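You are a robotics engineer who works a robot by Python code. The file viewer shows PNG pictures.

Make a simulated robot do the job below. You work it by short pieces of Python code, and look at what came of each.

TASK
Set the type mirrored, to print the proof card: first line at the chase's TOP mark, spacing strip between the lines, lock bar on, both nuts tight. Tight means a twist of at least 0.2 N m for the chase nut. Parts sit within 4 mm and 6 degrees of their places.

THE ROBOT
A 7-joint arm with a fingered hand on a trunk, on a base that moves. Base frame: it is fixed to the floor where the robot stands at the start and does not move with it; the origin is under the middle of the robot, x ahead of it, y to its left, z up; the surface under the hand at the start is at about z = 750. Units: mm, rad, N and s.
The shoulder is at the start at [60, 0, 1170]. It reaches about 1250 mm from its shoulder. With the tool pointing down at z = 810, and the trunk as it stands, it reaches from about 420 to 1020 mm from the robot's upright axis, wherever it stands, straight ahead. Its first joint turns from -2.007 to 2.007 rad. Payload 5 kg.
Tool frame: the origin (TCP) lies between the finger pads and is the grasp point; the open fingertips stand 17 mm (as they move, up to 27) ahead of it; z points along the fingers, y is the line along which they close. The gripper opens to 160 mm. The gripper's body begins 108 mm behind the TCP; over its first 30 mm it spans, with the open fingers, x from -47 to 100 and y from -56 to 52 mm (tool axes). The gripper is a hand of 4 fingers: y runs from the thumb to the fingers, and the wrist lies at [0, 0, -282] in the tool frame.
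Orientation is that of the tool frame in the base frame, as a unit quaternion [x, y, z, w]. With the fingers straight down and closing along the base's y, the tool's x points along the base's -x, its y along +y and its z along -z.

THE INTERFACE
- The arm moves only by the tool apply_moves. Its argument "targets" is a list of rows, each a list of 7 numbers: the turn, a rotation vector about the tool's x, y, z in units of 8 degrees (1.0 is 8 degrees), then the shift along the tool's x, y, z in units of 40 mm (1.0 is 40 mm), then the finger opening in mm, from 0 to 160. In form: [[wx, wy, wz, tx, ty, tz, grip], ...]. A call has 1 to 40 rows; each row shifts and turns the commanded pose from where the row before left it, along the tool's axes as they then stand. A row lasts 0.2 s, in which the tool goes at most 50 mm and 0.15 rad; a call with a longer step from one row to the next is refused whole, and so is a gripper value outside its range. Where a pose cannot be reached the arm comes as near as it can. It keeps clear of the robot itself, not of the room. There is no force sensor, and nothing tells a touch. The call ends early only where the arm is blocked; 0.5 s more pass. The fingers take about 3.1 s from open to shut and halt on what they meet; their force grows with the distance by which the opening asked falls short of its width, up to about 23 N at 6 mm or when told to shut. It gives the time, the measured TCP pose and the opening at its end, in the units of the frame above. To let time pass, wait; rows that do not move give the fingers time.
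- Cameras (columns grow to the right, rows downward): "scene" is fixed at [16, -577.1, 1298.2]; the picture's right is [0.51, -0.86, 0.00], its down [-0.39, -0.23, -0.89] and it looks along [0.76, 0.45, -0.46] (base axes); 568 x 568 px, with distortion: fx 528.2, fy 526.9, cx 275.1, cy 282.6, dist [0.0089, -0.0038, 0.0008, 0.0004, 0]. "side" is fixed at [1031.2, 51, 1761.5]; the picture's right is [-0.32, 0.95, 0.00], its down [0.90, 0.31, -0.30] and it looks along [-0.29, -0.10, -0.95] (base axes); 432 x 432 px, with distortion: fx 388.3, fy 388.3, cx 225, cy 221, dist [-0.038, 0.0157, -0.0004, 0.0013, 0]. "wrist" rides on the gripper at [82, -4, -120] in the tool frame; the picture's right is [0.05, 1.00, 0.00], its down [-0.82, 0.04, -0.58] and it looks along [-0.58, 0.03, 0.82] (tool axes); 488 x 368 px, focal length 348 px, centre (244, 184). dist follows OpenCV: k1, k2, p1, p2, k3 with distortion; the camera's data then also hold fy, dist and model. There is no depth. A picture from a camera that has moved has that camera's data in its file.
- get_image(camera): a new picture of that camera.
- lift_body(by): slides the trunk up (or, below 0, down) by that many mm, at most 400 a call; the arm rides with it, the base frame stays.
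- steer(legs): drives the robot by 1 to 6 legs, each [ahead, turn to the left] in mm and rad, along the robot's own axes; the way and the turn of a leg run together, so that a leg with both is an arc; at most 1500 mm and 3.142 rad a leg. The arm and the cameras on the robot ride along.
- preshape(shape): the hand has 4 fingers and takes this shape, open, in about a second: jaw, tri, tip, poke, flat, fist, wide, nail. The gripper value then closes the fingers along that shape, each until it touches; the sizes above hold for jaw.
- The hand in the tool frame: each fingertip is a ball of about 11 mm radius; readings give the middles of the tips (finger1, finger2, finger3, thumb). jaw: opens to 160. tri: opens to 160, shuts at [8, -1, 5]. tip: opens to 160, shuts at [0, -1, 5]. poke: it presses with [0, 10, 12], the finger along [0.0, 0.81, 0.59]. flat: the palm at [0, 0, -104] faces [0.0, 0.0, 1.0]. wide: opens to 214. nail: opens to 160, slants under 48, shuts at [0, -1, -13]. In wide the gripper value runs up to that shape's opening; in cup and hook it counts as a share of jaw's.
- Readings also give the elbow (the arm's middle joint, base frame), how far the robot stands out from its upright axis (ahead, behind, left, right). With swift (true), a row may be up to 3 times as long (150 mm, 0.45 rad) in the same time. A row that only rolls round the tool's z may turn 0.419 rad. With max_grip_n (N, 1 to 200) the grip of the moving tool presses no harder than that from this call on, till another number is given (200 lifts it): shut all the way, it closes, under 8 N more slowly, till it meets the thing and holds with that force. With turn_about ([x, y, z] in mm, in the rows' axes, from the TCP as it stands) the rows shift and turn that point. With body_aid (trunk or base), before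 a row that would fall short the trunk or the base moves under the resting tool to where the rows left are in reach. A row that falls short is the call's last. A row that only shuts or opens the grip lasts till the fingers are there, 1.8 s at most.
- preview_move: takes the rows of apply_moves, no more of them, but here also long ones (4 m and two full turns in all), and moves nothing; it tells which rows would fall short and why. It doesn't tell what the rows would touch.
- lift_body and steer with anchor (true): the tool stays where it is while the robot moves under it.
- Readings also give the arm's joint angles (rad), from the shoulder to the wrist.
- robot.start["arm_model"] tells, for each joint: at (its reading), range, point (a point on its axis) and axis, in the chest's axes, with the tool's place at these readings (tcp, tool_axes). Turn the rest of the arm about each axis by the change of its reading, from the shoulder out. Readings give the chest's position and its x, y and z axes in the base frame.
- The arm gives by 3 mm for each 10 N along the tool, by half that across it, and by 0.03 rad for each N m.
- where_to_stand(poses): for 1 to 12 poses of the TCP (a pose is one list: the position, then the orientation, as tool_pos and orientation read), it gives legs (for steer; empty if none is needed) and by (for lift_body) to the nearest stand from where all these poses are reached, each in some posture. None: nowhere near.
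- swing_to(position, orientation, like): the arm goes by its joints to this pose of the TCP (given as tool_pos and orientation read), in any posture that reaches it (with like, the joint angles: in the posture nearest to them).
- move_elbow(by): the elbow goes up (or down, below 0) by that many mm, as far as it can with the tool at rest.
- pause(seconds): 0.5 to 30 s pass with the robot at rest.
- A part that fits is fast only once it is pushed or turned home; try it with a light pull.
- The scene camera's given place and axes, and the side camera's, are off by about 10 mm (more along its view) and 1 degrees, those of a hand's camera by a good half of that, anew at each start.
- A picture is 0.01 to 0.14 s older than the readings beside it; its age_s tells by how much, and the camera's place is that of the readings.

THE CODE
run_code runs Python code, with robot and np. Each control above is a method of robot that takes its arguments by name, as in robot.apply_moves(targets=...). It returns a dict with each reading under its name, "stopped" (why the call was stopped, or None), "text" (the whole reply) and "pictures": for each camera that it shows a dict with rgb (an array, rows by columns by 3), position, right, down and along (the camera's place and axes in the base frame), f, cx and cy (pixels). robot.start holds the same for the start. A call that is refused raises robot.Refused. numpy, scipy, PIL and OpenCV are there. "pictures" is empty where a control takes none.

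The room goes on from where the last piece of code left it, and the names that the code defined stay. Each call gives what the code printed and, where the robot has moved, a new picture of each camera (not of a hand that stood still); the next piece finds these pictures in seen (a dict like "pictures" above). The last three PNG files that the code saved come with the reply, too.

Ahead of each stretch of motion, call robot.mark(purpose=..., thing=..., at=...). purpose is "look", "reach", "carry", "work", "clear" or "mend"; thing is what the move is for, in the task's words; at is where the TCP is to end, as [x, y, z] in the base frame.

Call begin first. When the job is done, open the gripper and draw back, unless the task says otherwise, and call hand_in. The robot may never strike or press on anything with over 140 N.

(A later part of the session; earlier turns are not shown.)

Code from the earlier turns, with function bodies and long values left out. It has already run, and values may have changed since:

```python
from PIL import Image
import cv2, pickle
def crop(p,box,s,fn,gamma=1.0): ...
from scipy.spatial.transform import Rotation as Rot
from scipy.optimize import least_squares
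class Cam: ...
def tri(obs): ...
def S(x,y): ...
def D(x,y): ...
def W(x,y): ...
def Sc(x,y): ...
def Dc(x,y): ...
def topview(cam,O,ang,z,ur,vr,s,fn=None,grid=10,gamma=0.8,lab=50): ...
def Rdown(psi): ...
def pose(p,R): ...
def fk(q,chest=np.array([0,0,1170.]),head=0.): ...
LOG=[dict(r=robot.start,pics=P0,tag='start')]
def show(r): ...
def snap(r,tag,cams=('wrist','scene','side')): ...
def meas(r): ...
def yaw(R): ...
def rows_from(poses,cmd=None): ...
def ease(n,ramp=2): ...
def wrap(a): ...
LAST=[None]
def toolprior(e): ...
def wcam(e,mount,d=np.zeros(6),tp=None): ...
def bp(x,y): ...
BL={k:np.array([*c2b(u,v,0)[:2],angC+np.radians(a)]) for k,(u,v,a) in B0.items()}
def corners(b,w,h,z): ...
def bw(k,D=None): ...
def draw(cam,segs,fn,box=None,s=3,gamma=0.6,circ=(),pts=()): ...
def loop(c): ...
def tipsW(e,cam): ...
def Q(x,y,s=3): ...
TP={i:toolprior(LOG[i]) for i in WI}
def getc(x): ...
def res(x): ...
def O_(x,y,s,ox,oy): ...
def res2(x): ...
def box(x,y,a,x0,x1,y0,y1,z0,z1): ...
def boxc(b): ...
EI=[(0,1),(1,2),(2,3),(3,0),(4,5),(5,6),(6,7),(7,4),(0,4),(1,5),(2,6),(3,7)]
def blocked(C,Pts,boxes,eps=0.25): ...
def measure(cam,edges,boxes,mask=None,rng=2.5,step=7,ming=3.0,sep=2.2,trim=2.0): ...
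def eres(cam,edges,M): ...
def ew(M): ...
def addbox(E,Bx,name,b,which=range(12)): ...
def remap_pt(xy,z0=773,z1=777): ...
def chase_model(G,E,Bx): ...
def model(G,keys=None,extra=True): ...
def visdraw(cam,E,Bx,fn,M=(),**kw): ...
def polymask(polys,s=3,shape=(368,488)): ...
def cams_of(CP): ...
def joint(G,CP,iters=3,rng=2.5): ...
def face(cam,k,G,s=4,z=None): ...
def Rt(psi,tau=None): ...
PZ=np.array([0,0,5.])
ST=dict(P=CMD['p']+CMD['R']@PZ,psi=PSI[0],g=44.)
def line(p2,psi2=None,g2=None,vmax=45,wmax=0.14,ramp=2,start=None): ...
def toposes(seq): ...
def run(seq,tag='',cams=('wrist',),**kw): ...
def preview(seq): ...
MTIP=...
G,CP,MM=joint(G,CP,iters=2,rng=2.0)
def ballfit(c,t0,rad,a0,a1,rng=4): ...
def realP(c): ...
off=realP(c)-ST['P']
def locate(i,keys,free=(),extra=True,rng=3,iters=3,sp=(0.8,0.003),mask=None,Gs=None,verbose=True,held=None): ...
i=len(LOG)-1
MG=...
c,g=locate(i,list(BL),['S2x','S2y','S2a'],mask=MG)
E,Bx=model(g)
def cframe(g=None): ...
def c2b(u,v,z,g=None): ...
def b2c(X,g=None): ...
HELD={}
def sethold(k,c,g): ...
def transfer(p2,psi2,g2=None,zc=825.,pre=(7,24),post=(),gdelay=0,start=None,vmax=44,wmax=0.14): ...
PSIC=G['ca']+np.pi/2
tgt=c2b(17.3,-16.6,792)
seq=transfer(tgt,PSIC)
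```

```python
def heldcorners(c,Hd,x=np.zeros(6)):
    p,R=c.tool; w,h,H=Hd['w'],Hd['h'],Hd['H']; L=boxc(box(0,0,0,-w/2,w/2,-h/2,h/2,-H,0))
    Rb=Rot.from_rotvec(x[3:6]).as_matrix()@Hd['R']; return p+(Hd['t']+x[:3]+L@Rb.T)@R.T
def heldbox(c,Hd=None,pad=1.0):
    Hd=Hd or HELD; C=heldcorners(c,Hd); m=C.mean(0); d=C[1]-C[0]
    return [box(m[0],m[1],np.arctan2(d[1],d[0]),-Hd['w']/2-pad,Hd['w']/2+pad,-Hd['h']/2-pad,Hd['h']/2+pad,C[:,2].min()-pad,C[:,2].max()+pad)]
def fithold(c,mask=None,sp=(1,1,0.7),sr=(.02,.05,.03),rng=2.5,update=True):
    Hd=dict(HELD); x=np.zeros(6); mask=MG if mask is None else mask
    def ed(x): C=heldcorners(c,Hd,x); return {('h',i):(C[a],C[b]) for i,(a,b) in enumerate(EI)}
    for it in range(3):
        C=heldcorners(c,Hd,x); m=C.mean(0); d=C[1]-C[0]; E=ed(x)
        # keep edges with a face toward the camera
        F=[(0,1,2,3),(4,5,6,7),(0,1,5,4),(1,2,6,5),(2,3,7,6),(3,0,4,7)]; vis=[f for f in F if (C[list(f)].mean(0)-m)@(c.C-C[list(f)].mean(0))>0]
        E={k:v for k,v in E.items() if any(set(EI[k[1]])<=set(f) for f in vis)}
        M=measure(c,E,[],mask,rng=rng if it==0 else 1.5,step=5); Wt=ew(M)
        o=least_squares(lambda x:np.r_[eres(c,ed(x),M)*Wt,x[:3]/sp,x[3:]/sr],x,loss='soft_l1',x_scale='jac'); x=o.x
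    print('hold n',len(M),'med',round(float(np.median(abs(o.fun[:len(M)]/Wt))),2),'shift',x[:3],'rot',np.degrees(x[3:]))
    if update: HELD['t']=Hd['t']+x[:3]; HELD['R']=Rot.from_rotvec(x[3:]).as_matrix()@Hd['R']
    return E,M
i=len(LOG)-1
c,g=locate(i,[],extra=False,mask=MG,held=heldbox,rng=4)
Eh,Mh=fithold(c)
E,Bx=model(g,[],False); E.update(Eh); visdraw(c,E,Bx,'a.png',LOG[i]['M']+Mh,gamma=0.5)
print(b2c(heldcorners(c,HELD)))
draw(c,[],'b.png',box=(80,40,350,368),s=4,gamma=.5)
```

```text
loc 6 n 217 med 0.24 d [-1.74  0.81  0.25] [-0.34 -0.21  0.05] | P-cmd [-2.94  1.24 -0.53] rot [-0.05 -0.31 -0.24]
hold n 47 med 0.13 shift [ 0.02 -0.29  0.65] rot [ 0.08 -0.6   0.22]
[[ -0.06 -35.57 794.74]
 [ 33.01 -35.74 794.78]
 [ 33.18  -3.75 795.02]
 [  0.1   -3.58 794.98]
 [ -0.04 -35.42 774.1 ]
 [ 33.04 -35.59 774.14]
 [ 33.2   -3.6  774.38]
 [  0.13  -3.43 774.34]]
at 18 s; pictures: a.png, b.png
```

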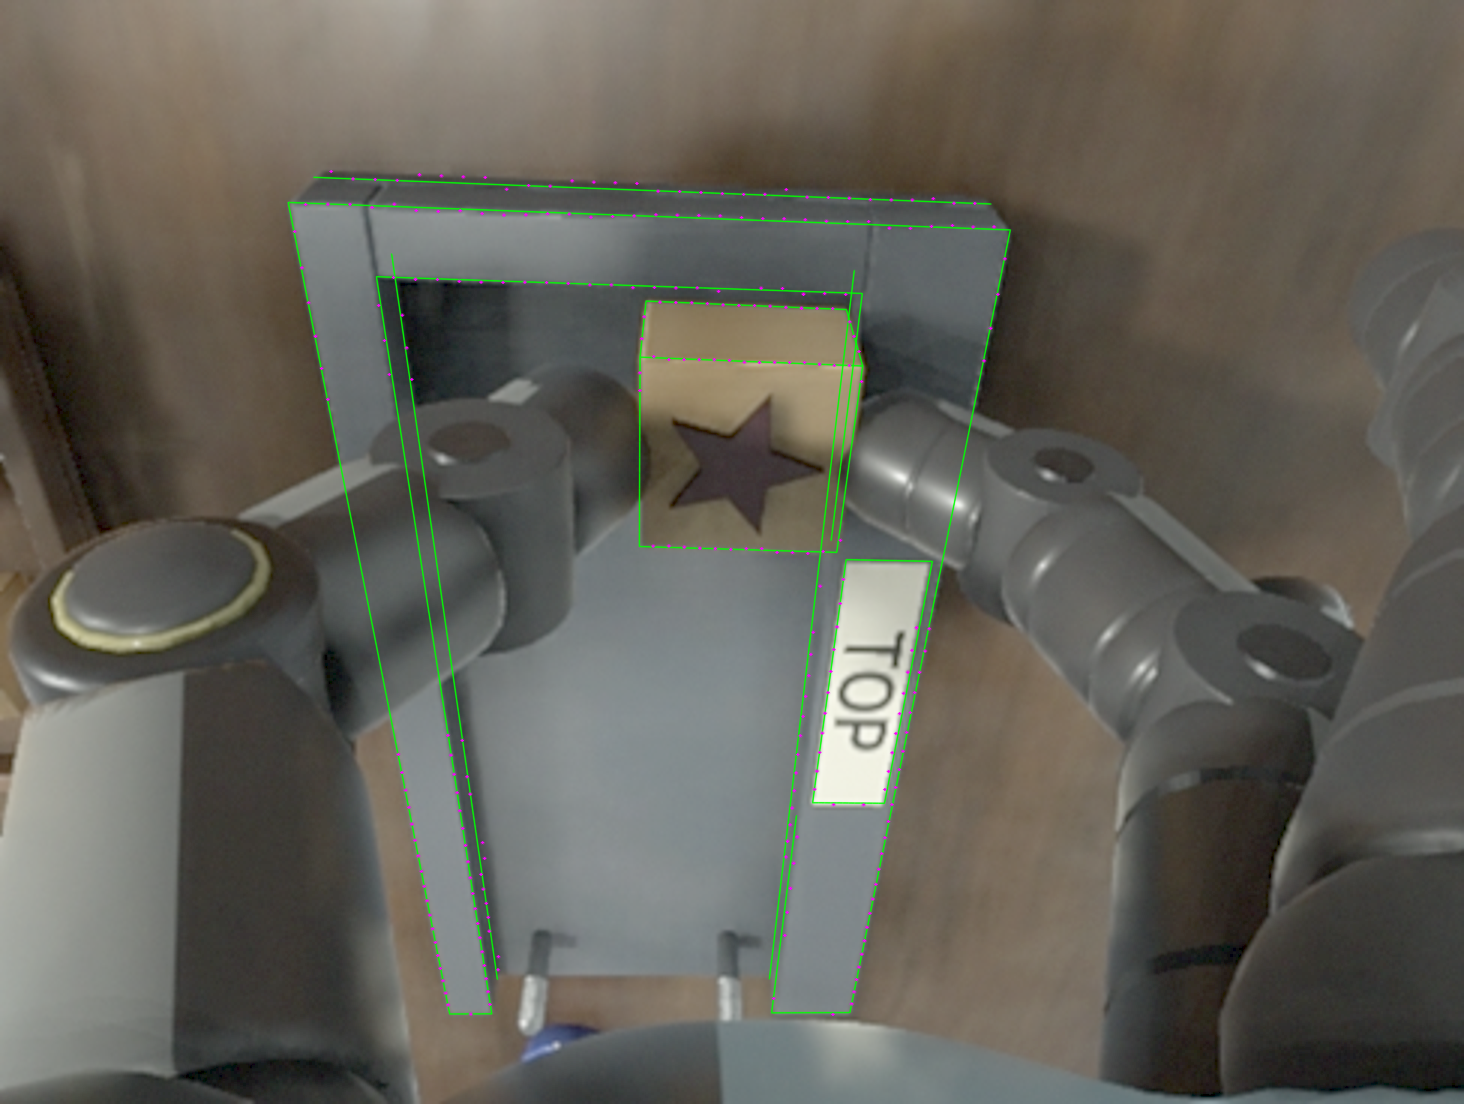

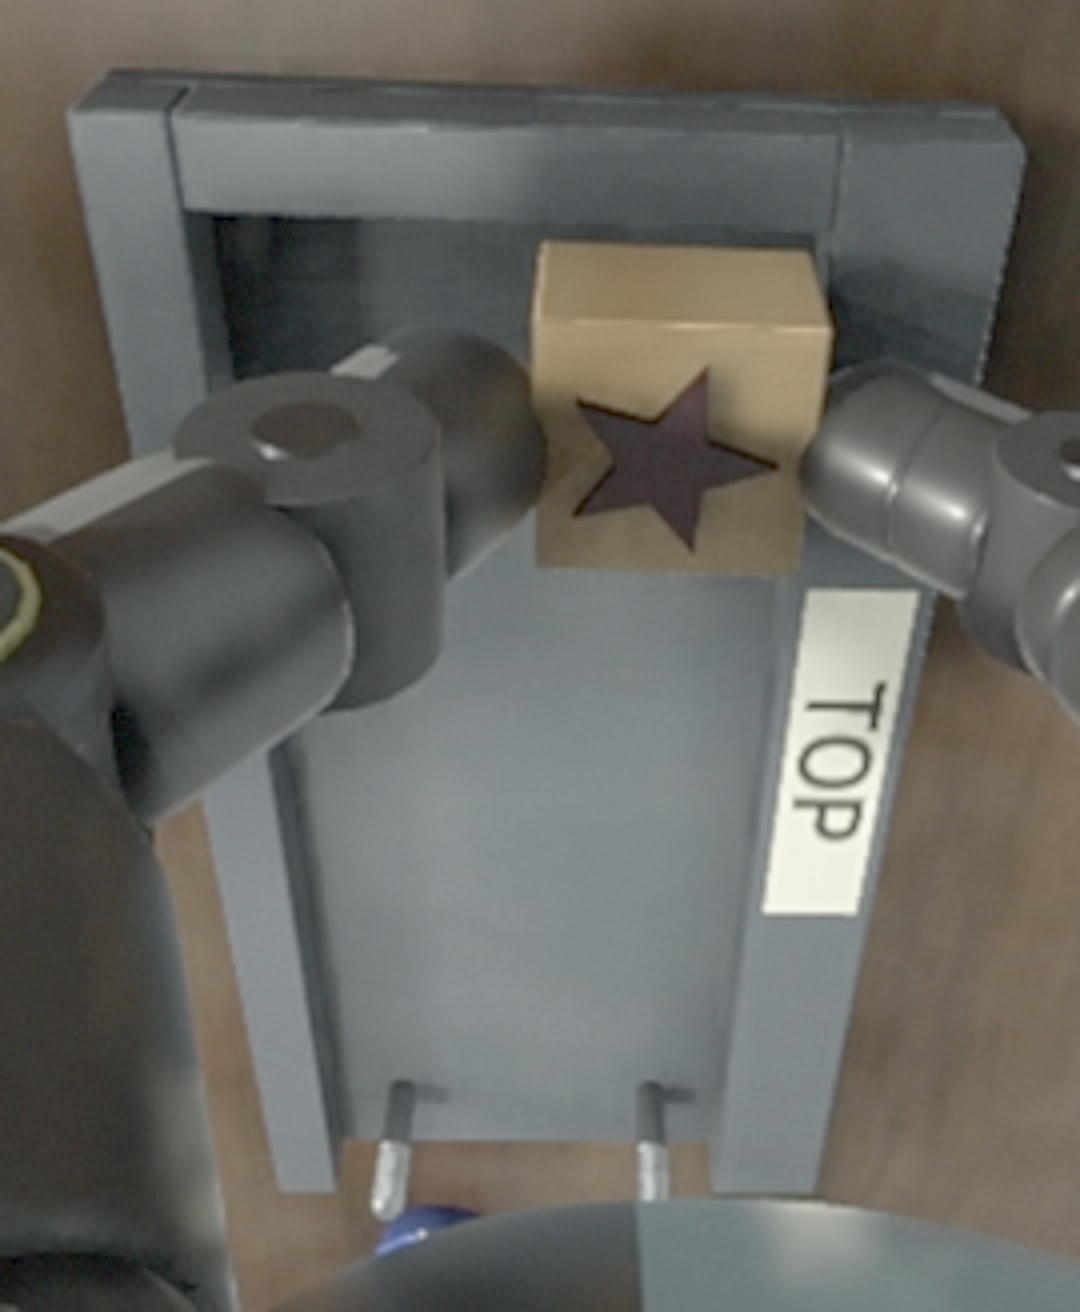

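```python
_cm=chase_model
def chase_model(G,E,Bx):
    _cm(G,E,Bx); P=lambda u,v,z: c2b(u,v,z,G); Hc,Lc=G['Hc'],G['Lc']; L,T,Bo=-G['tL'],G['tT'],-Hc-G['tB']
    E[('ch','fe')]=(P(Lc,-Hc,G['zcf']),P(Lc,0,G['zcf']))
    E[('ch','seamB')]=(P(L,Bo,G['zcf']),P(Lc,Bo,G['zcf'])); E[('ch','seamL')]=(P(L,Bo,G['zcf']),P(L,T,G['zcf']))
G['z0']=751.6; G['zcf']=756.3
def heldmask(c,base):
    m=np.zeros(base.shape,np.uint8); q=c.proj(heldcorners(c,HELD)); cv2.fillConvexPoly(m,cv2.convexHull(np.round(q).astype(np.int32)),1)
    return base|(cv2.dilate(m,np.ones((7,7),np.uint8))>0)
LOG[6]['mask']=heldmask(c,MG); CP[6]=LOG[6]['d'].copy()
G,CP,MM=joint(G,CP,iters=3,rng=2.0)
print({k:round(float(v),2) for k,v in list(G.items())[:26]},np.degrees(G['ca']))
for k,v in CP.items(): print(k,v[:3],np.degrees(v[3:]))
cs=cams_of(CP); c=cs[6]; Eh,Mh=fithold(c)
E,Bx=model(G,[],False); visdraw(c,E,Bx+heldbox(c),'a.png',MM[6],gamma=0.5,box=(80,40,350,368),s=4)
print(b2c(heldcorners(c,HELD)))
visdraw(cs['sc'],E,Bx,'b.png',MM['sc'],box=(310,250,440,330),s=10)
sb=[O_(403,1090,4,80,40),O_(650,1090,4,80,40)]
print('stud feet',b2c(c.onz(sb,G['zcf'])))
print('stud tip B',b2c(tri([(c,O_(385,1205,4,80,40)),(cs['sc'],Sc(925,545)),(cs['sd'],Dc(432,232)),(cs[2],Q(368,497))])[0]))
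```

```text
0 859.3 {'sc': (302, 0.17), 'sd': (139, 0.13), 0: (328, 0.22), 2: (274, 0.14), 3: (275, 0.13), 4: (319, 0.16), 6: (264, 0.15)}
1 718.5 {'sc': (302, 0.17), 'sd': (145, 0.15), 0: (308, 0.2), 2: (280, 0.12), 3: (275, 0.12), 4: (325, 0.16), 6: (203, 0.17)}
2 888.7 {'sc': (310, 0.17), 'sd': (139, 0.14), 0: (328, 0.21), 2: (324, 0.16), 3: (275, 0.12), 4: (320, 0.15), 6: (263, 0.16)}
{'w': 22.08, 'ws': 33.14, 'h': 32.05, 'zt': 775.69, 'zf': 755.01, 'cx': 1057.12, 'cy': -179.51, 'ca': -1.96, 'Hc': 79.98, 'Lc': 215.16, 'tT': 21.63, 'tL': 11.93, 'tB': 11.65, 'zc': 767.13, 'zcf': 755.03, 'z0': 753.47, 'l0': 54.17, 'l1': 125.3, 'l2': 2.55, 'l3': 19.02, 'sL': 177.52, 'sW': 13.35, 'sz': 769.86, 'bL': 78.34, 'bW': 32.25, 'bz': 769.71} -112.17093094704235
sc [  1.95 -14.29   7.89] [-0.7   0.58  0.23]
sd [ 5.28  3.75 -1.27] [ 0.33  0.2  -0.51]
mount [  0.31  -0.65 -15.41] [ 0.43 -0.6  -0.08]
0 [ 0.1  -0.1   0.59] [0.08 0.07 0.03]
2 [ 0.08  0.35 -0.02] [0.07 0.16 0.04]
3 [ 0.51 -0.57  0.1 ] [ 0.08  0.12 -0.05]
4 [-0.11 -0.01 -0.18] [ 0.09 -0.   -0.07]
6 [-0.89  0.22 -0.47] [-0.23  0.01  0.03]
hold n 46 med 0.12 shift [ 0.13 -0.22 -0.06] rot [ 0.06 -0.02  0.06]
[[ -0.21 -36.27 794.16]
 [ 32.87 -36.49 794.2 ]
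 [ 33.08  -4.49 794.26]
 [ -0.    -4.28 794.23]
 [ -0.19 -36.23 773.52]
 [ 32.89 -36.44 773.56]
 [ 33.1   -4.45 773.62]
 [  0.02  -4.24 773.59]]
stud feet [[196.75 -66.19 755.03]
 [196.4  -13.96 755.03]]
stud tip B [194.   -66.14 783.37]
at 18 s; pictures: a.png, b.png
```

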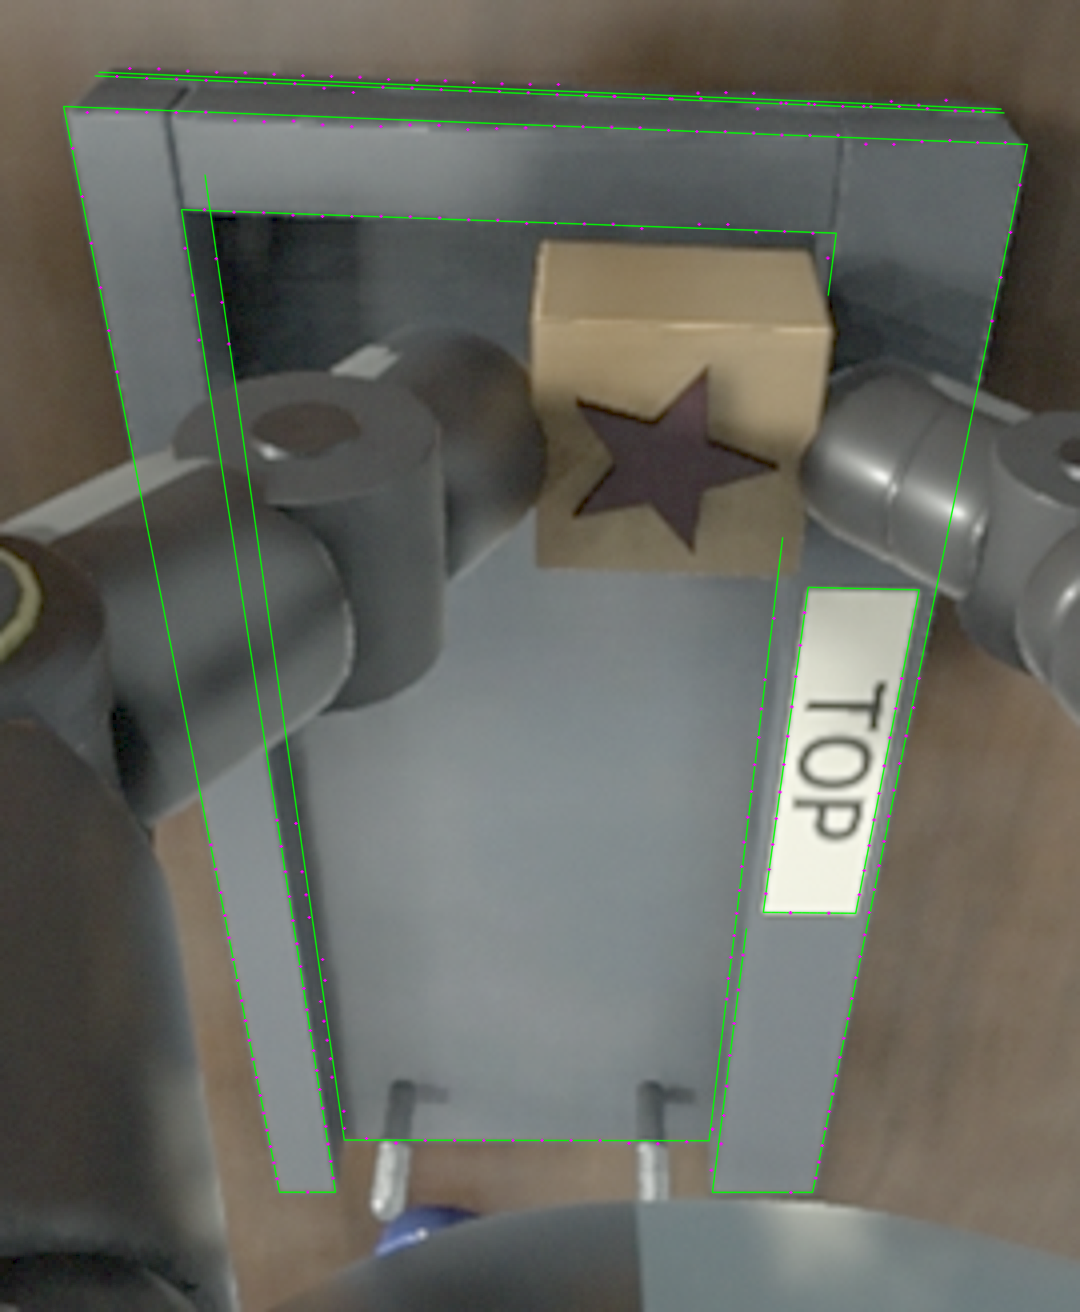

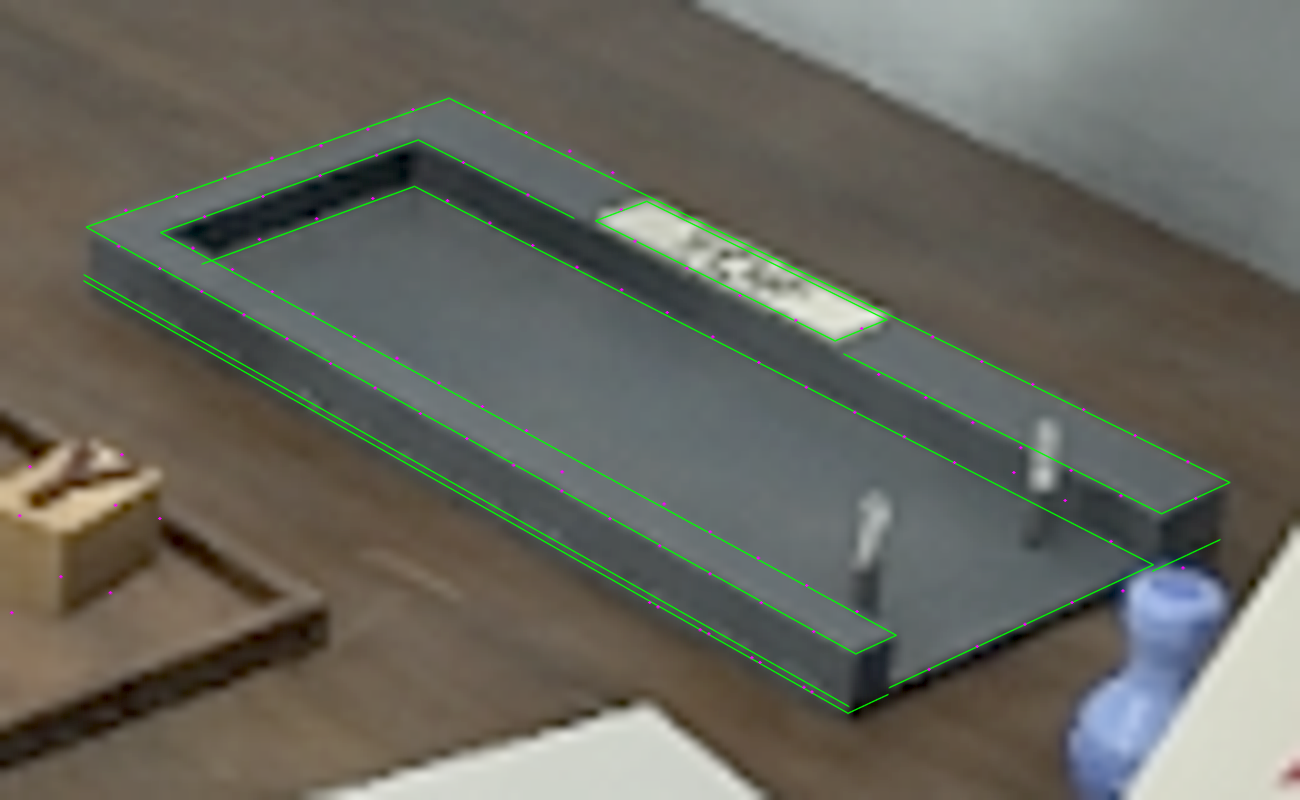

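```python
def chase_model(G,E,Bx):
    _cm(G,E,Bx); P=lambda u,v,z: c2b(u,v,z,G)
    E[('ch','fe')]=(P(G['Lc'],-G['Hc'],G['zcf']),P(G['Lc'],0,G['zcf']))
    for k in [k for k in E if k[0]=='ch' and k[1].endswith('0')]: del E[k]
G['z0']=751.2
def heldstate(c):
    C=b2c(heldcorners(c,HELD)); top=C[:4].mean(0); bot=C[4:].mean(0); d=C[1]-C[0]+C[2]-C[3]; e=C[3]-C[0]+C[2]-C[1]
    ang=np.arctan2(d[1],d[0]); print('held: mid',(top+bot)/2,'bottom z %.2f'%bot[2],'yaw %.2f'%np.degrees(ang),'lean',(top-bot)[:2],'u range %.2f %.2f'%(C[:,0].min(),C[:,0].max()),'v range %.2f %.2f'%(C[:,1].min(),C[:,1].max()))
    return (top+bot)/2,bot[2],ang
def aim(c,u,v,zb):
    m,z,a=heldstate(c); O,U,V=cframe(); return ST['P']+(u-m[0])*U+(v-m[1])*V+np.array([0,0,zb-z]),ST['psi']-a
LOG[6]['d']=CP[6].copy()
P,psi=aim(c,17.6,-17.1,760.6)
mid=P+[0,0,9]
seq=line(mid,psi,vmax=4,ramp=1); seq+=line(P,psi,vmax=5,ramp=1,start=seq[-1])
r=run(seq,'low S2')
i=len(LOG)-1; LOG[i]['d']=np.zeros(6)
c,g=locate(i,[],extra=False,mask=MG,held=heldbox,rng=4); Eh,Mh=fithold(c); heldstate(c)
print('finger centre z',[round(t[2],1) for t in tipsW(LOG[i],c)])
E,Bx=model(g,[],False); visdraw(c,E,Bx+heldbox(c),'a.png',LOG[i]['M']+Mh,gamma=0.5,box=(80,40,350,368),s=4)
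```

```text
held: mid [ 16.45 -20.36 783.89] bottom z 773.57 yaw -0.37 lean [-0.02 -0.04] u range -0.21 33.10 v range -36.49 -4.24
low S2 t 18.9 pos [1035.8 -189.2  785.1] err [-0.53  1.53  1.08] rot [ 0.25 -0.28 -0.3 ] g 28.4 tips [0.3, 24.4, 6.2] [0.0, -26.1, 4.1] q [-0.037, 1.072, -0.068, 1.316, 0.087, 0.723, 0.129]
loc 7 n 210 med 0.17 d [-0.65 -0.37 -0.96] [-0.12  0.04  0.13] | P-cmd [-1.16  0.44  0.19] rot [ 0.13 -0.15 -0.19]
hold n 45 med 0.26 shift [-0.73 -0.41  0.8 ] rot [-1.48 -2.48 -0.72]
held: mid [ 18.61 -16.25 771.56] bottom z 761.26 yaw 0.67 lean [-0.89 -0.6 ] u range 1.44 35.78 v range -32.73 0.23
finger centre z [np.float64(783.6), np.float64(778.9), np.float64(783.8), np.float64(779.2)]
at 19 s; pictures: scene, wrist, side, a.png
```

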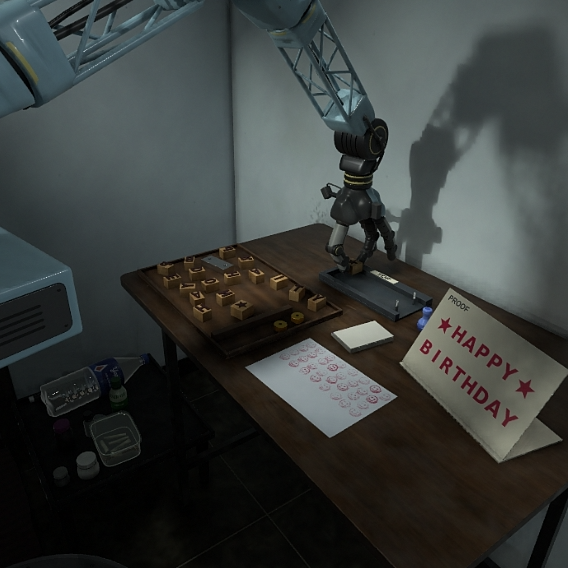

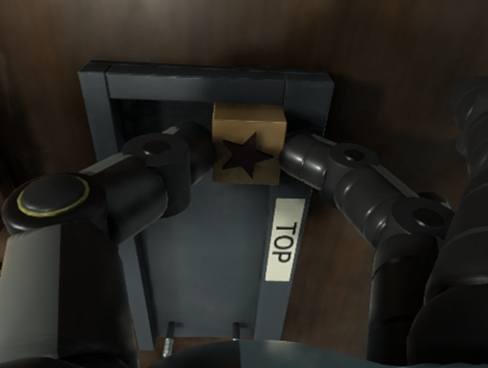

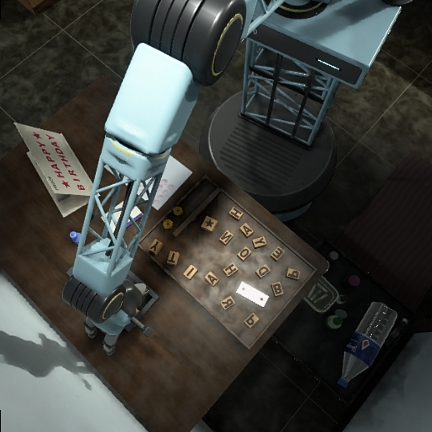

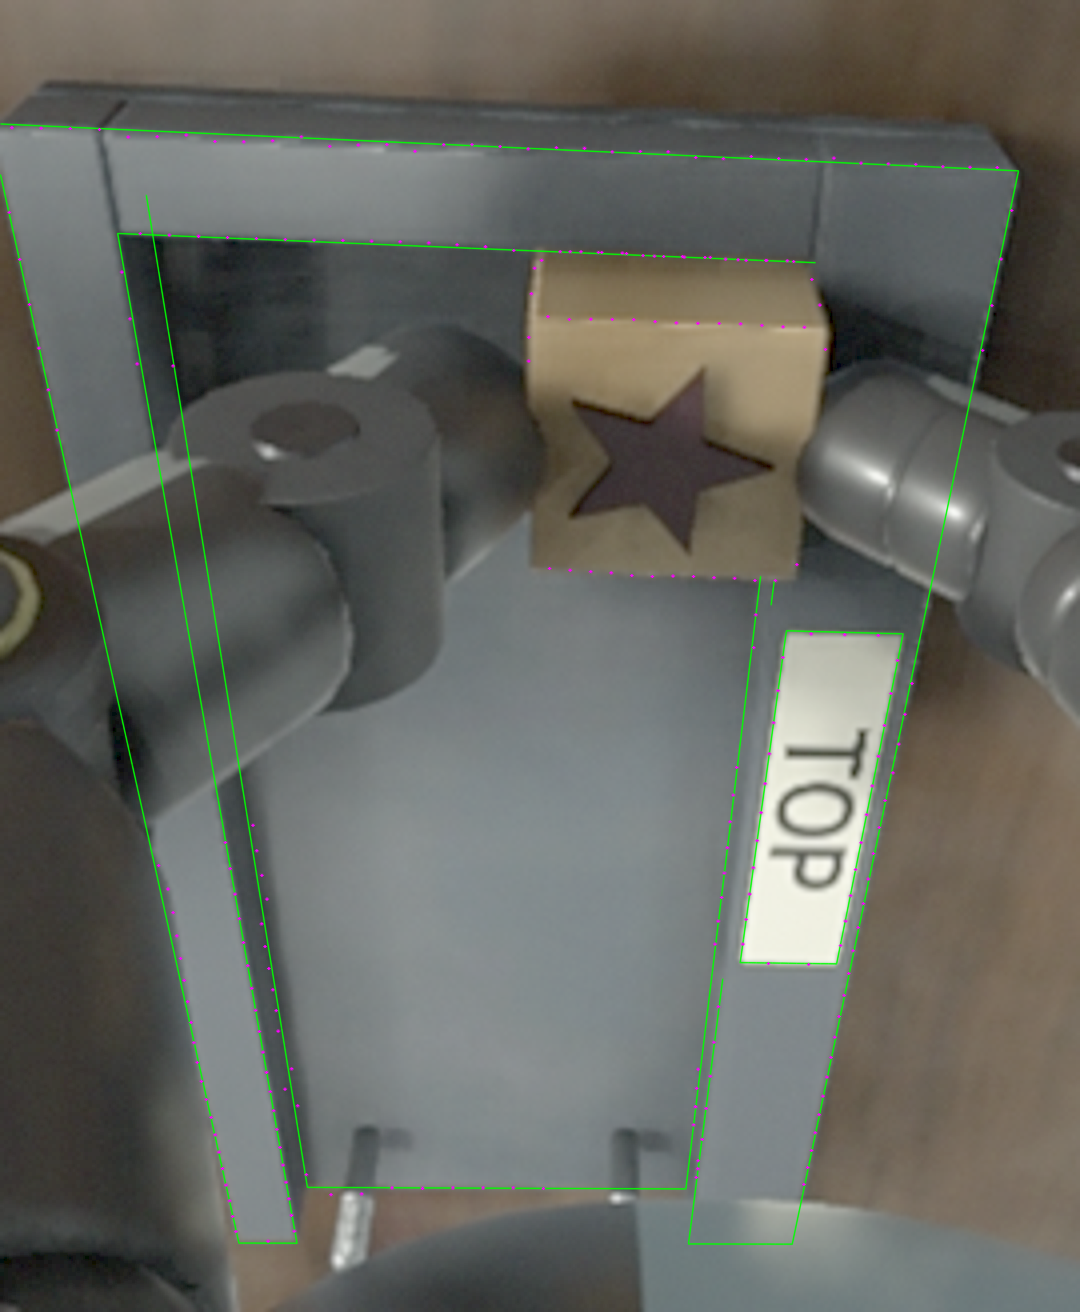

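```python
def fithold(c,occ=(),mask=None,sp=(1,1,0.5),sr=(.015,.03,.03),rng=2.5,update=True,base=None):
    Hd=dict(base or HELD); x=np.zeros(6); mask=MG if mask is None else mask
    def ed(x): C=heldcorners(c,Hd,x); return {('h',i):(C[a],C[b]) for i,(a,b) in enumerate(EI)}
    for it in range(3):
        C=heldcorners(c,Hd,x); m=C.mean(0); E=ed(x)
        F=[(0,1,2,3),(4,5,6,7),(0,1,5,4),(1,2,6,5),(2,3,7,6),(3,0,4,7)]; vis=[f for f in F if (C[list(f)].mean(0)-m)@(c.C-C[list(f)].mean(0))>0]
        E={k:v for k,v in E.items() if any(set(EI[k[1]])<=set(f) for f in vis)}
        fat=[(b[0],b[1],b[2],b[3]-.6,b[4]+.6,b[5],b[6],b[7],b[8]+1.5) for b in occ]
        M=measure(c,E,fat,mask,rng=rng if it==0 else 1.5,step=5); Wt=ew(M)
        o=least_squares(lambda x:np.r_[eres(c,ed(x),M)*Wt,x[:3]/sp,x[3:]/sr],x,loss='soft_l1',x_scale='jac'); x=o.x
    print('hold n',len(M),'med',round(float(np.median(abs(o.fun[:len(M)]/Wt))),2),'shift',x[:3],'rot',np.degrees(x[3:]))
    if update: HELD['t']=Hd['t']+x[:3]; HELD['R']=Rot.from_rotvec(x[3:]).as_matrix()@Hd['R']
    return E,M
MG=polymask([[(0,540),(200,520),(320,430),(440,380),(530,355),(600,370),(640,410),(640,490),(600,640),(330,760),(410,1104),(0,1104)],
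 [(850,470),(865,410),(920,385),(1170,450),(1290,590),(1400,610),(1464,520),(1464,1104),(1100,1104),(1100,760),(920,590),(860,510)],[(400,1104),(500,1050),(700,1010),(1000,1040),(1150,1104)]])
sethold('S2',LOG[5]['cam'],LOG[5]['G']); fithold(cs[6]); heldstate(cs[6])
Eh,Mh=fithold(c,Bx); heldstate(c)
E2=dict(E);E2.update(Eh); visdraw(c,E2,Bx,'a.png',Mh,gamma=0.5,box=(190,80,320,210),s=8)
a=LOG[6]['pics']['wrist']['rgb'][80:220,140:380]; b=LOG[7]['pics']['wrist']['rgb'][80:220,140:380]
Image.fromarray((255*(np.dstack([a[...,0],b[...,0],b[...,0]])/255.)**.5).astype(np.uint8)).resize((1440,840),Image.BICUBIC).save('b.png')
```

```text
in hand: top centre [0.69 0.56 0.94]
hold n 50 med 0.14 shift [ 0.23 -0.46  0.4 ] rot [ 0.06 -0.63  0.14]
held: mid [ 16.36 -20.31 784.09] bottom z 773.77 yaw -0.24 lean [-0.03 -0.07] u range -0.26 32.98 v range -36.41 -4.21
hold n 36 med 0.18 shift [ 0.12 -0.44 -0.57] rot [-0.43 -0.85 -0.04]
held: mid [ 17.38 -16.46 773.12] bottom z 762.80 yaw 0.21 lean [-0.3  -0.24] u range 0.64 34.13 v range -32.63 -0.29
at 19 s; pictures: a.png, b.png
```

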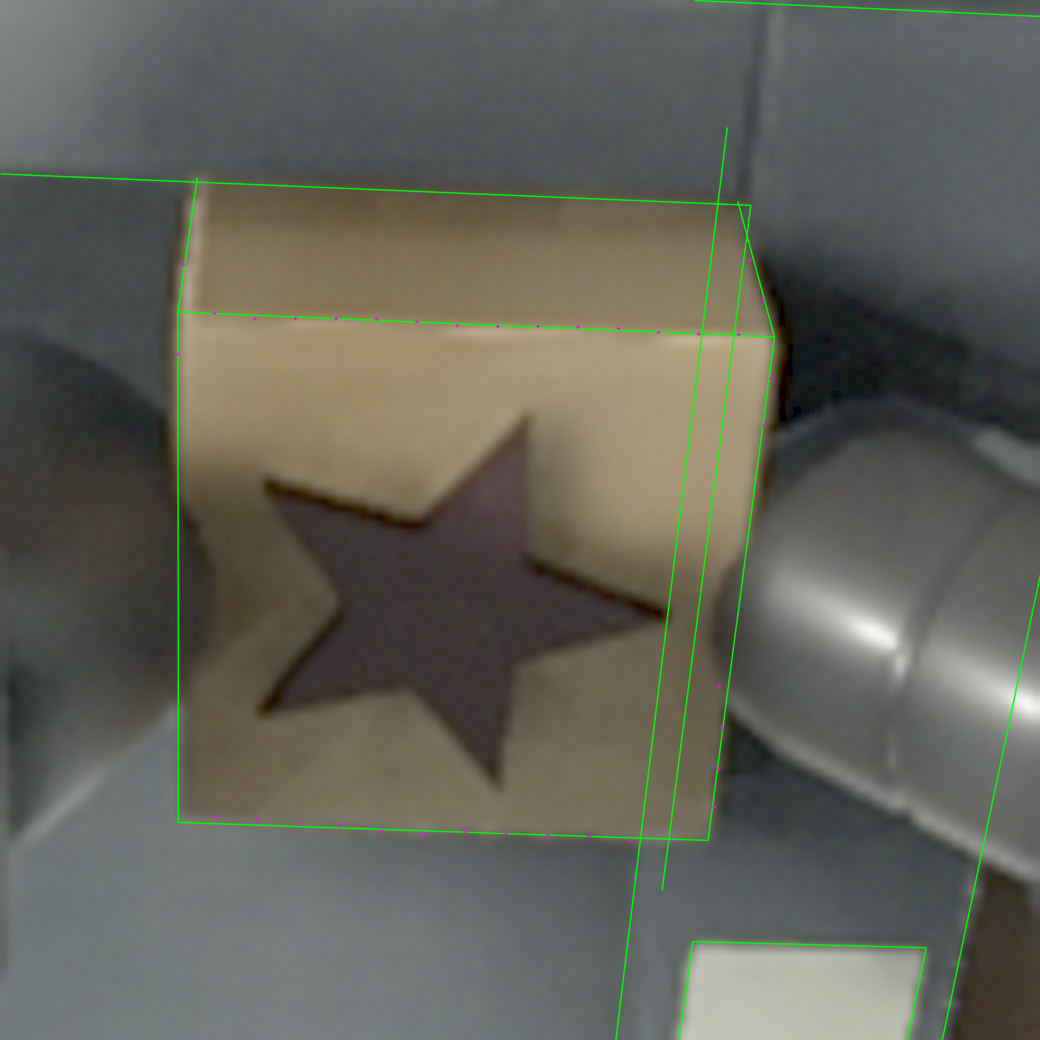

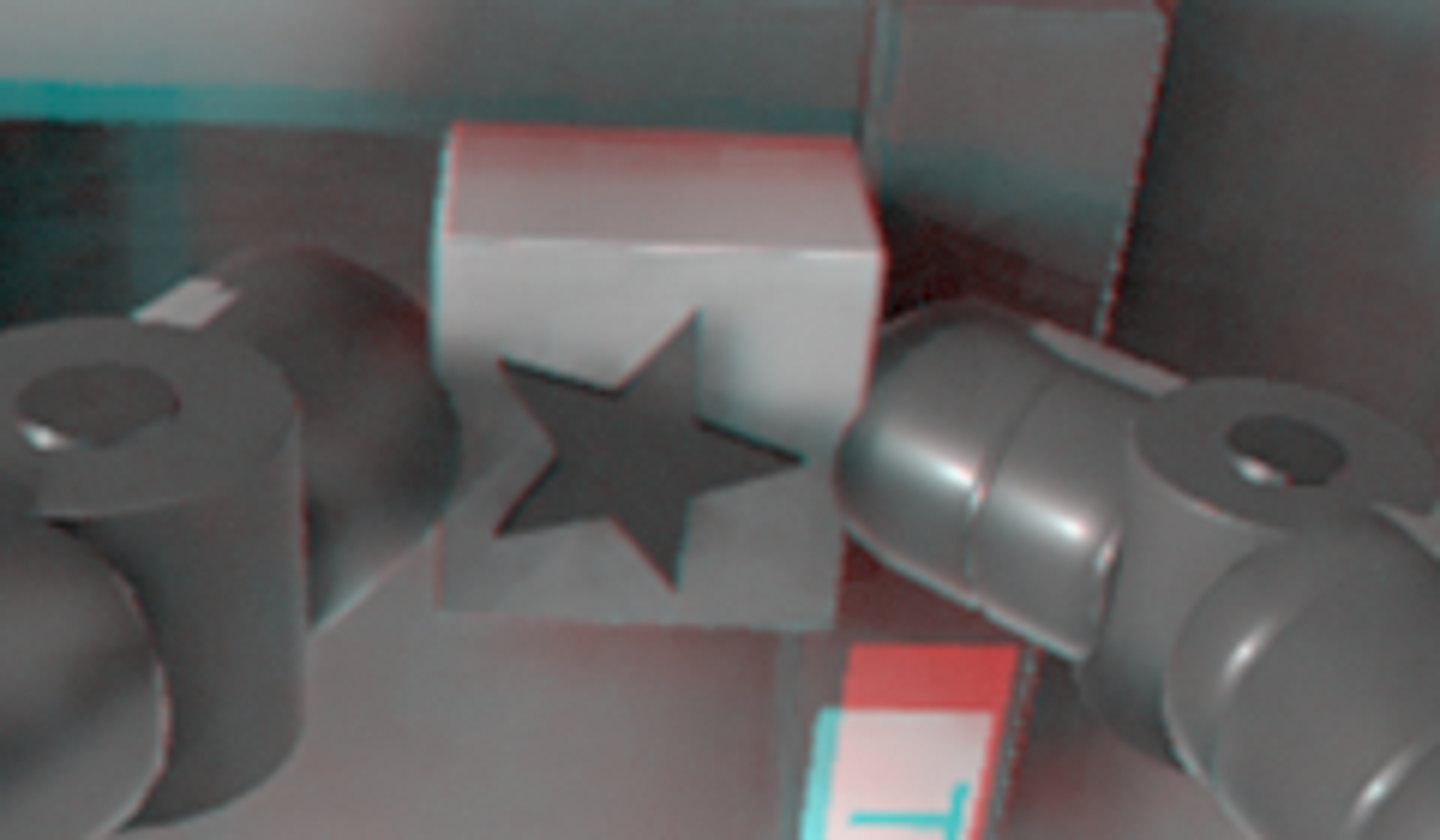

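```python
print(LAST[0]['pictures'].keys(), {k:v for k,v in LOG[7]['pics']['wrist'].items() if k in('position','age_s')}, {k:v for k,v in seen['wrist'].items() if k in('position','age_s')})
a=LOG[7]['pics']['wrist']['rgb'].astype(np.float32).mean(2); b=seen['wrist']['rgb'].astype(np.float32).mean(2)
print(cv2.phaseCorrelate(a[190:300,230:330].copy(),b[190:300,230:330].copy()),np.abs(a-b).mean())
def clearance(k,keys,g=42,psi=None,off=0):
    psi=G[k+'a'] if psi is None else psi; y=np.array([np.cos(psi),np.sin(psi)]); out=[]
    _,Bx=model(G,[q for q in keys if q!=k]); nms=[q for q in keys if q!=k]+['strip','bar']
    for rad,d in ((10,g/2+10),(12,-g/2-12)):
        p=np.r_[np.array([G[k+'x'],G[k+'y']])+(d+off)*y,773.]; best=(99,'')
        for n,b in zip(nms,Bx):
            c_,s_=np.cos(b[2]),np.sin(b[2]); q=np.array([c_*(p[0]-b[0])+s_*(p[1]-b[1]),-s_*(p[0]-b[0])+c_*(p[1]-b[1]),p[2]])
            dd=np.linalg.norm(q-np.clip(q,[b[3],b[5],b[7]],[b[4],b[6],b[8]]))-rad; best=min(best,(round(float(dd),1),n))
        out.append(best)
    return out
TRAY=[k for k in BL if k!='S2']
for k in TRAY: print(k,clearance(k,TRAY))
```

```text
dict_keys([]) {'position': array([1058.4, -112.4,  905.9]), 'age_s': 0.022} {'position': array([1058.4, -112.4,  905.9]), 'age_s': 0.022}
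((0.01869361307208095, -0.0007523694438518191), 0.9698212159474691) 4.5795135
P1 [(52.4, 'R'), (-0.5, 'bar')]
R [(-2.2, 'bar'), (47.8, 'A1')]
A1 [(4.0, 'I'), (17.7, 'R')]
I [(37.5, 'T'), (26.1, 'A1')]
T [(27.9, 'I'), (15.0, 'strip')]
Y1 [(40.6, 'T'), (15.8, 'strip')]
H1 [(-1.0, 'A1'), (-4.4, 'O')]
B [(22.2, 'bar'), (5.8, 'D')]
D [(4.2, 'E'), (6.7, 'bar')]
O [(-1.9, 'H1'), (-10.0, 'Y2')]
N [(33.2, 'S1'), (1.9, 'A2')]
S1 [(2.2, 'strip'), (3.7, 'N')]
P2 [(56.5, 'B'), (14.8, 'E')]
E [(2.9, 'D'), (38.4, 'Y2')]
Y2 [(18.8, 'E'), (-7.7, 'O')]
A2 [(-5.5, 'H2'), (-11.6, 'Y2')]
H2 [(34.1, 'strip'), (-3.7, 'A2')]
at 19 s; pictures: none, as the robot has not moved
```

```python
cs=cams_of(CP)
ims=[]
for k,views in (('H1',(0,2,'sd')),('H2',(0,4,'sd'))):
    for v in views:
        im=topview(cs[v],[G[k+'x'],G[k+'y']],G[k+'a']-np.pi/2,G['zt']+1.3,(-16,16),(-18,18),8,grid=0,gamma=1); ims.append(im)
        f=im.astype(float)[...,1]; vs=np.arange(18,-18,-1/8); us=np.arange(-16,16,1/8)
        mid=f[:,abs(us)<1.2].mean(1); leg=f[:,(abs(us)>4.5)&(abs(us)<6.5)].mean(1)
        def cen(p,lim):
            m=abs(vs)<lim; w=np.clip(np.percentile(p[m],85)*0.5+p[m].min()*0.5-p[m],0,None); w=np.minimum(w/w.max()*2,1); return (w*vs[m]).sum()/w.sum(), w.sum()/8
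        print(k,v,'bar',np.round(cen(mid,9),2),'legs',np.round(cen(leg,14.5),2))
Image.fromarray(np.hstack(ims)).save('a.png')
def ballclr(p,rad,Bx):
    best=99
    for b in Bx:
        c_,s_=np.cos(b[2]),np.sin(b[2]); q=np.array([c_*(p[0]-b[0])+s_*(p[1]-b[1]),-s_*(p[0]-b[0])+c_*(p[1]-b[1]),p[2]])
        best=min(best,np.linalg.norm(q-np.clip(q,[b[3],b[5],b[7]],[b[4],b[6],b[8]]))-rad)
    return best
def plan(k,keys,turn=0,z=773.,smax=4):
    psi=G[k+'a']+turn; y=np.array([np.cos(psi),np.sin(psi)]); x=np.array([-y[1],y[0]]); wd=G['h'] if abs(np.cos(turn))>.5 else bw(k,G)
    _,Bx=model(G,[q for q in keys if q!=k]); C=np.array([G[k+'x'],G[k+'y']]); out=[]
    for s in np.arange(-smax,smax+.1,2):
        r=[]
        for rad,sg in ((10,1),(12,-1)):
            gs=np.arange(0.25,5.01,.25); v=[min(gp,ballclr(np.r_[C+s*x+sg*(wd/2+gp+rad)*y,z],rad,Bx)) for gp in gs]; j=int(np.argmax(v)); r+=[float(gs[j]),round(float(v[j]),1)]
        out.append((float(s),r))
    return out
left=list(TRAY)
for k,t in (('Y1',0),('P1',0),('P2',0),('A1',0),('H1',0),('H1',np.pi),('S1',0),('Y2',-np.pi/2),('Y2',np.pi/2),('A2',0),('D',0),('H2',0),('T',0),('R',0),('I',0),('B',0)):
    print(k,round(np.degrees(t)),plan(k,left,t)); left=[q for q in left if q!=k]
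```

```text
H1 0 bar [-0.67  4.22] legs [-0.03 22.9 ]
H1 2 bar [-0.4   3.98] legs [ 0.2  23.49]
H1 sd bar [-0.24  3.67] legs [ 0.06 18.62]
H2 0 bar [-0.56  3.96] legs [ 0.01 23.18]
H2 4 bar [-0.37  4.91] legs [3.25 9.58]
H2 sd bar [0.05 4.25] legs [ 1.2  19.94]
Y1 0 [(-4.0, [5.0, 5.0, 5.0, 5.0]), (-2.0, [5.0, 5.0, 5.0, 5.0]), (0.0, [5.0, 5.0, 5.0, 5.0]), (2.0, [5.0, 5.0, 5.0, 5.0]), (4.0, [5.0, 5.0, 5.0, 5.0])]
P1 0 [(-4.0, [5.0, 5.0, 1.5, 1.5]), (-2.0, [5.0, 5.0, 1.75, 1.8]), (0.0, [5.0, 5.0, 2.0, 2.0]), (2.0, [5.0, 5.0, 2.5, 2.3]), (4.0, [5.0, 5.0, 2.75, 2.8])]
P2 0 [(-4.0, [5.0, 5.0, 5.0, 5.0]), (-2.0, [5.0, 5.0, 5.0, 5.0]), (0.0, [5.0, 5.0, 5.0, 5.0]), (2.0, [5.0, 5.0, 5.0, 5.0]), (4.0, [5.0, 5.0, 5.0, 5.0])]
A1 0 [(-4.0, [5.0, 5.0, 5.0, 5.0]), (-2.0, [5.0, 5.0, 5.0, 5.0]), (0.0, [4.5, 4.3, 5.0, 5.0]), (2.0, [3.75, 3.8, 5.0, 5.0]), (4.0, [3.25, 3.2, 5.0, 5.0])]
H1 0 [(-4.0, [5.0, 5.0, 0.25, -0.4]), (-2.0, [5.0, 5.0, 0.25, -0.1]), (0.0, [5.0, 5.0, 0.25, 0.2]), (2.0, [5.0, 5.0, 0.5, 0.4]), (4.0, [5.0, 5.0, 0.75, 0.6])]
H1 180 [(-4.0, [2.75, 2.6, 5.0, 5.0]), (-2.0, [2.5, 2.4, 5.0, 5.0]), (0.0, [2.25, 2.2, 5.0, 5.0]), (2.0, [2.0, 2.0, 5.0, 5.0]), (4.0, [2.0, 1.8, 5.0, 5.0])]
S1 0 [(-4.0, [3.0, 3.0, 4.75, 4.8]), (-2.0, [3.25, 3.2, 4.5, 4.5]), (0.0, [3.5, 3.5, 4.25, 4.2]), (2.0, [3.75, 3.8, 4.0, 4.0]), (4.0, [4.0, 4.0, 3.75, 3.8])]
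Y2 -90 [(-4.0, [5.0, 5.0, 0.25, -4.1]), (-2.0, [5.0, 5.0, 0.25, -3.3]), (0.0, [5.0, 5.0, 0.25, -2.4]), (2.0, [5.0, 5.0, 0.25, -1.2]), (4.0, [5.0, 5.0, 0.25, 0.2])]
Y2 90 [(-4.0, [2.25, 2.2, 5.0, 5.0]), (-2.0, [1.5, 1.4, 5.0, 5.0]), (0.0, [0.75, 0.8, 5.0, 5.0]), (2.0, [0.5, 0.3, 5.0, 5.0]), (4.0, [0.25, -0.2, 5.0, 5.0])]
A2 0 [(-4.0, [0.25, -1.0, 5.0, 5.0]), (-2.0, [0.25, -1.3, 5.0, 5.0]), (0.0, [0.25, -1.0, 5.0, 5.0]), (2.0, [0.25, -0.4, 5.0, 5.0]), (4.0, [0.5, 0.4, 5.0, 5.0])]
D 0 [(-4.0, [5.0, 5.0, 5.0, 5.0]), (-2.0, [4.75, 4.8, 5.0, 5.0]), (0.0, [4.5, 4.5, 5.0, 5.0]), (2.0, [4.5, 4.3, 5.0, 5.0]), (4.0, [4.25, 4.2, 5.0, 5.0])]
H2 0 [(-4.0, [5.0, 5.0, 5.0, 5.0]), (-2.0, [5.0, 5.0, 5.0, 5.0]), (0.0, [5.0, 5.0, 5.0, 5.0]), (2.0, [5.0, 5.0, 5.0, 5.0]), (4.0, [5.0, 5.0, 5.0, 5.0])]
T 0 [(-4.0, [5.0, 5.0, 5.0, 5.0]), (-2.0, [5.0, 5.0, 5.0, 5.0]), (0.0, [5.0, 5.0, 5.0, 5.0]), (2.0, [5.0, 5.0, 5.0, 5.0]), (4.0, [5.0, 5.0, 5.0, 5.0])]
R 0 [(-4.0, [2.0, 2.0, 5.0, 5.0]), (-2.0, [1.5, 1.5, 5.0, 5.0]), (0.0, [1.0, 1.0, 5.0, 5.0]), (2.0, [0.5, 0.5, 5.0, 5.0]), (4.0, [0.25, -0.1, 5.0, 5.0])]
I 0 [(-4.0, [5.0, 5.0, 5.0, 5.0]), (-2.0, [5.0, 5.0, 5.0, 5.0]), (0.0, [5.0, 5.0, 5.0, 5.0]), (2.0, [5.0, 5.0, 5.0, 5.0]), (4.0, [5.0, 5.0, 5.0, 5.0])]
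B 0 [(-4.0, [5.0, 5.0, 5.0, 5.0]), (-2.0, [5.0, 5.0, 5.0, 5.0]), (0.0, [5.0, 5.0, 5.0, 5.0]), (2.0, [5.0, 5.0, 5.0, 5.0]), (4.0, [5.0, 5.0, 5.0, 5.0])]
at 19 s; pictures: a.png
```

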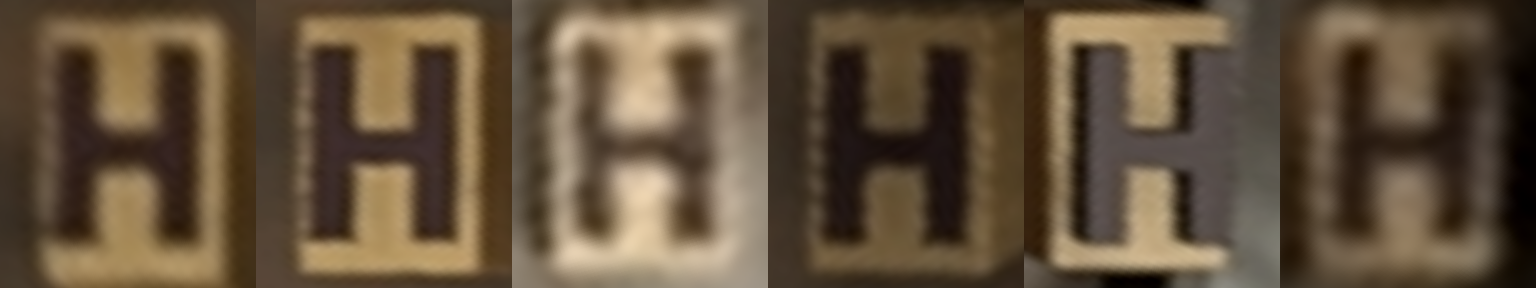

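```python
G['H1a']+=np.pi; G['H2a']+=np.pi
OFF=np.array([-1.2,0.7,0.0])
O_c,U_c,V_c=cframe(); Zv=np.array([0,0,1.])
PLACED=[]
def fl(p): return [float(round(a,1)) for a in p]
def release(dP=np.zeros(3),gopen=38.,thing='type',dpsi=0.):
    P=ST['P']+dP; psi=ST['psi']+dpsi; seq=[]
    if np.linalg.norm(dP)>0.05 or dpsi: seq+=[(P,psi,ST['g']),(P,psi,ST['g'])]
    seq+=[(P,psi,gopen)]
    return run(seq,'release',cams=('wrist',))
def approach(k,turn=0.,side=0.,gopen=42.,yoff=0.,zp=797.,thing=None,psi=None):
    psi=(G[k+'a']+turn) if psi is None else psi
    y=np.array([np.cos(psi),np.sin(psi),0]); x=np.array([-y[1],y[0],0])
    T=np.array([G[k+'x'],G[k+'y'],0])+side*x+yoff*y
    robot.mark(purpose='reach',thing=thing or 'type (%s)'%('star' if k[0]=='S' else k[0]),at=fl(T+[0,0,778]))
    seq=transfer(T+[0,0,zp]-OFF,psi,gopen,zc=820,pre=(8,26))
    pv=preview(seq[:40]); 
    if not pv.startswith('every'): print(pv); raise Exception('reach')
    PLAN.update(k=k,turn=psi-G[k+'a'],side=side,yoff=yoff)
    return run(seq,'pre '+k)
PLAN={}
r=release(-0.4*U_c-1.7*Zv)
m,_,a=heldstate(LOG[7]['cam']); G['S2x'],G['S2y']=c2b(m[0]-.4,m[1],0)[:2]; G['S2a']=G['ca']+np.pi/2+a; PLACED.append('S2')
i=len(LOG)-1; c,g=locate(i,['S2'],['S2x','S2y','S2a'],extra=False,mask=MTIP)
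def report(g,keys):
    for k in keys:
        p=b2c(np.array([g[k+'x'],g[k+'y'],0]),g); w=bw(k,g); print('  %s u %.2f (%.2f..%.2f) v %.2f yaw %.2f'%(k,p[0],p[0]-w/2,p[0]+w/2,p[1],np.degrees(wrap(g[k+'a']-g['ca']-np.pi/2))))
report(g,['S2'])
E,Bx=model(g,['S2'],False); visdraw(c,E,Bx,'a.png',LOG[i]['M'],gamma=0.5,box=(140,50,350,240),s=5)
```

```text
release t 20.8 pos [1035.9 -189.9  784.3] err [-0.58  0.46  1.98] rot [-0.13 -0.12 -0.22] g 37.6 tips [-1.1, 26.5, 4.9] [-0.2, -31.2, 3.9] q [-0.042, 1.072, -0.073, 1.316, 0.084, 0.719, 0.136]
held: mid [ 17.38 -16.46 773.12] bottom z 762.80 yaw 0.21 lean [-0.3  -0.24] u range 0.64 34.13 v range -32.63 -0.29
loc 8 n 209 med 0.1 d [-0.04  0.58 -1.29] [-0.13 -0.12  0.05] | P-cmd [-1.03  0.29  0.91] rot [-0.28 -0.25 -0.16]
  S2 u 15.44 (-1.13..32.01) v -17.96 yaw -0.19
at 21 s; pictures: scene, wrist, side, a.png
```

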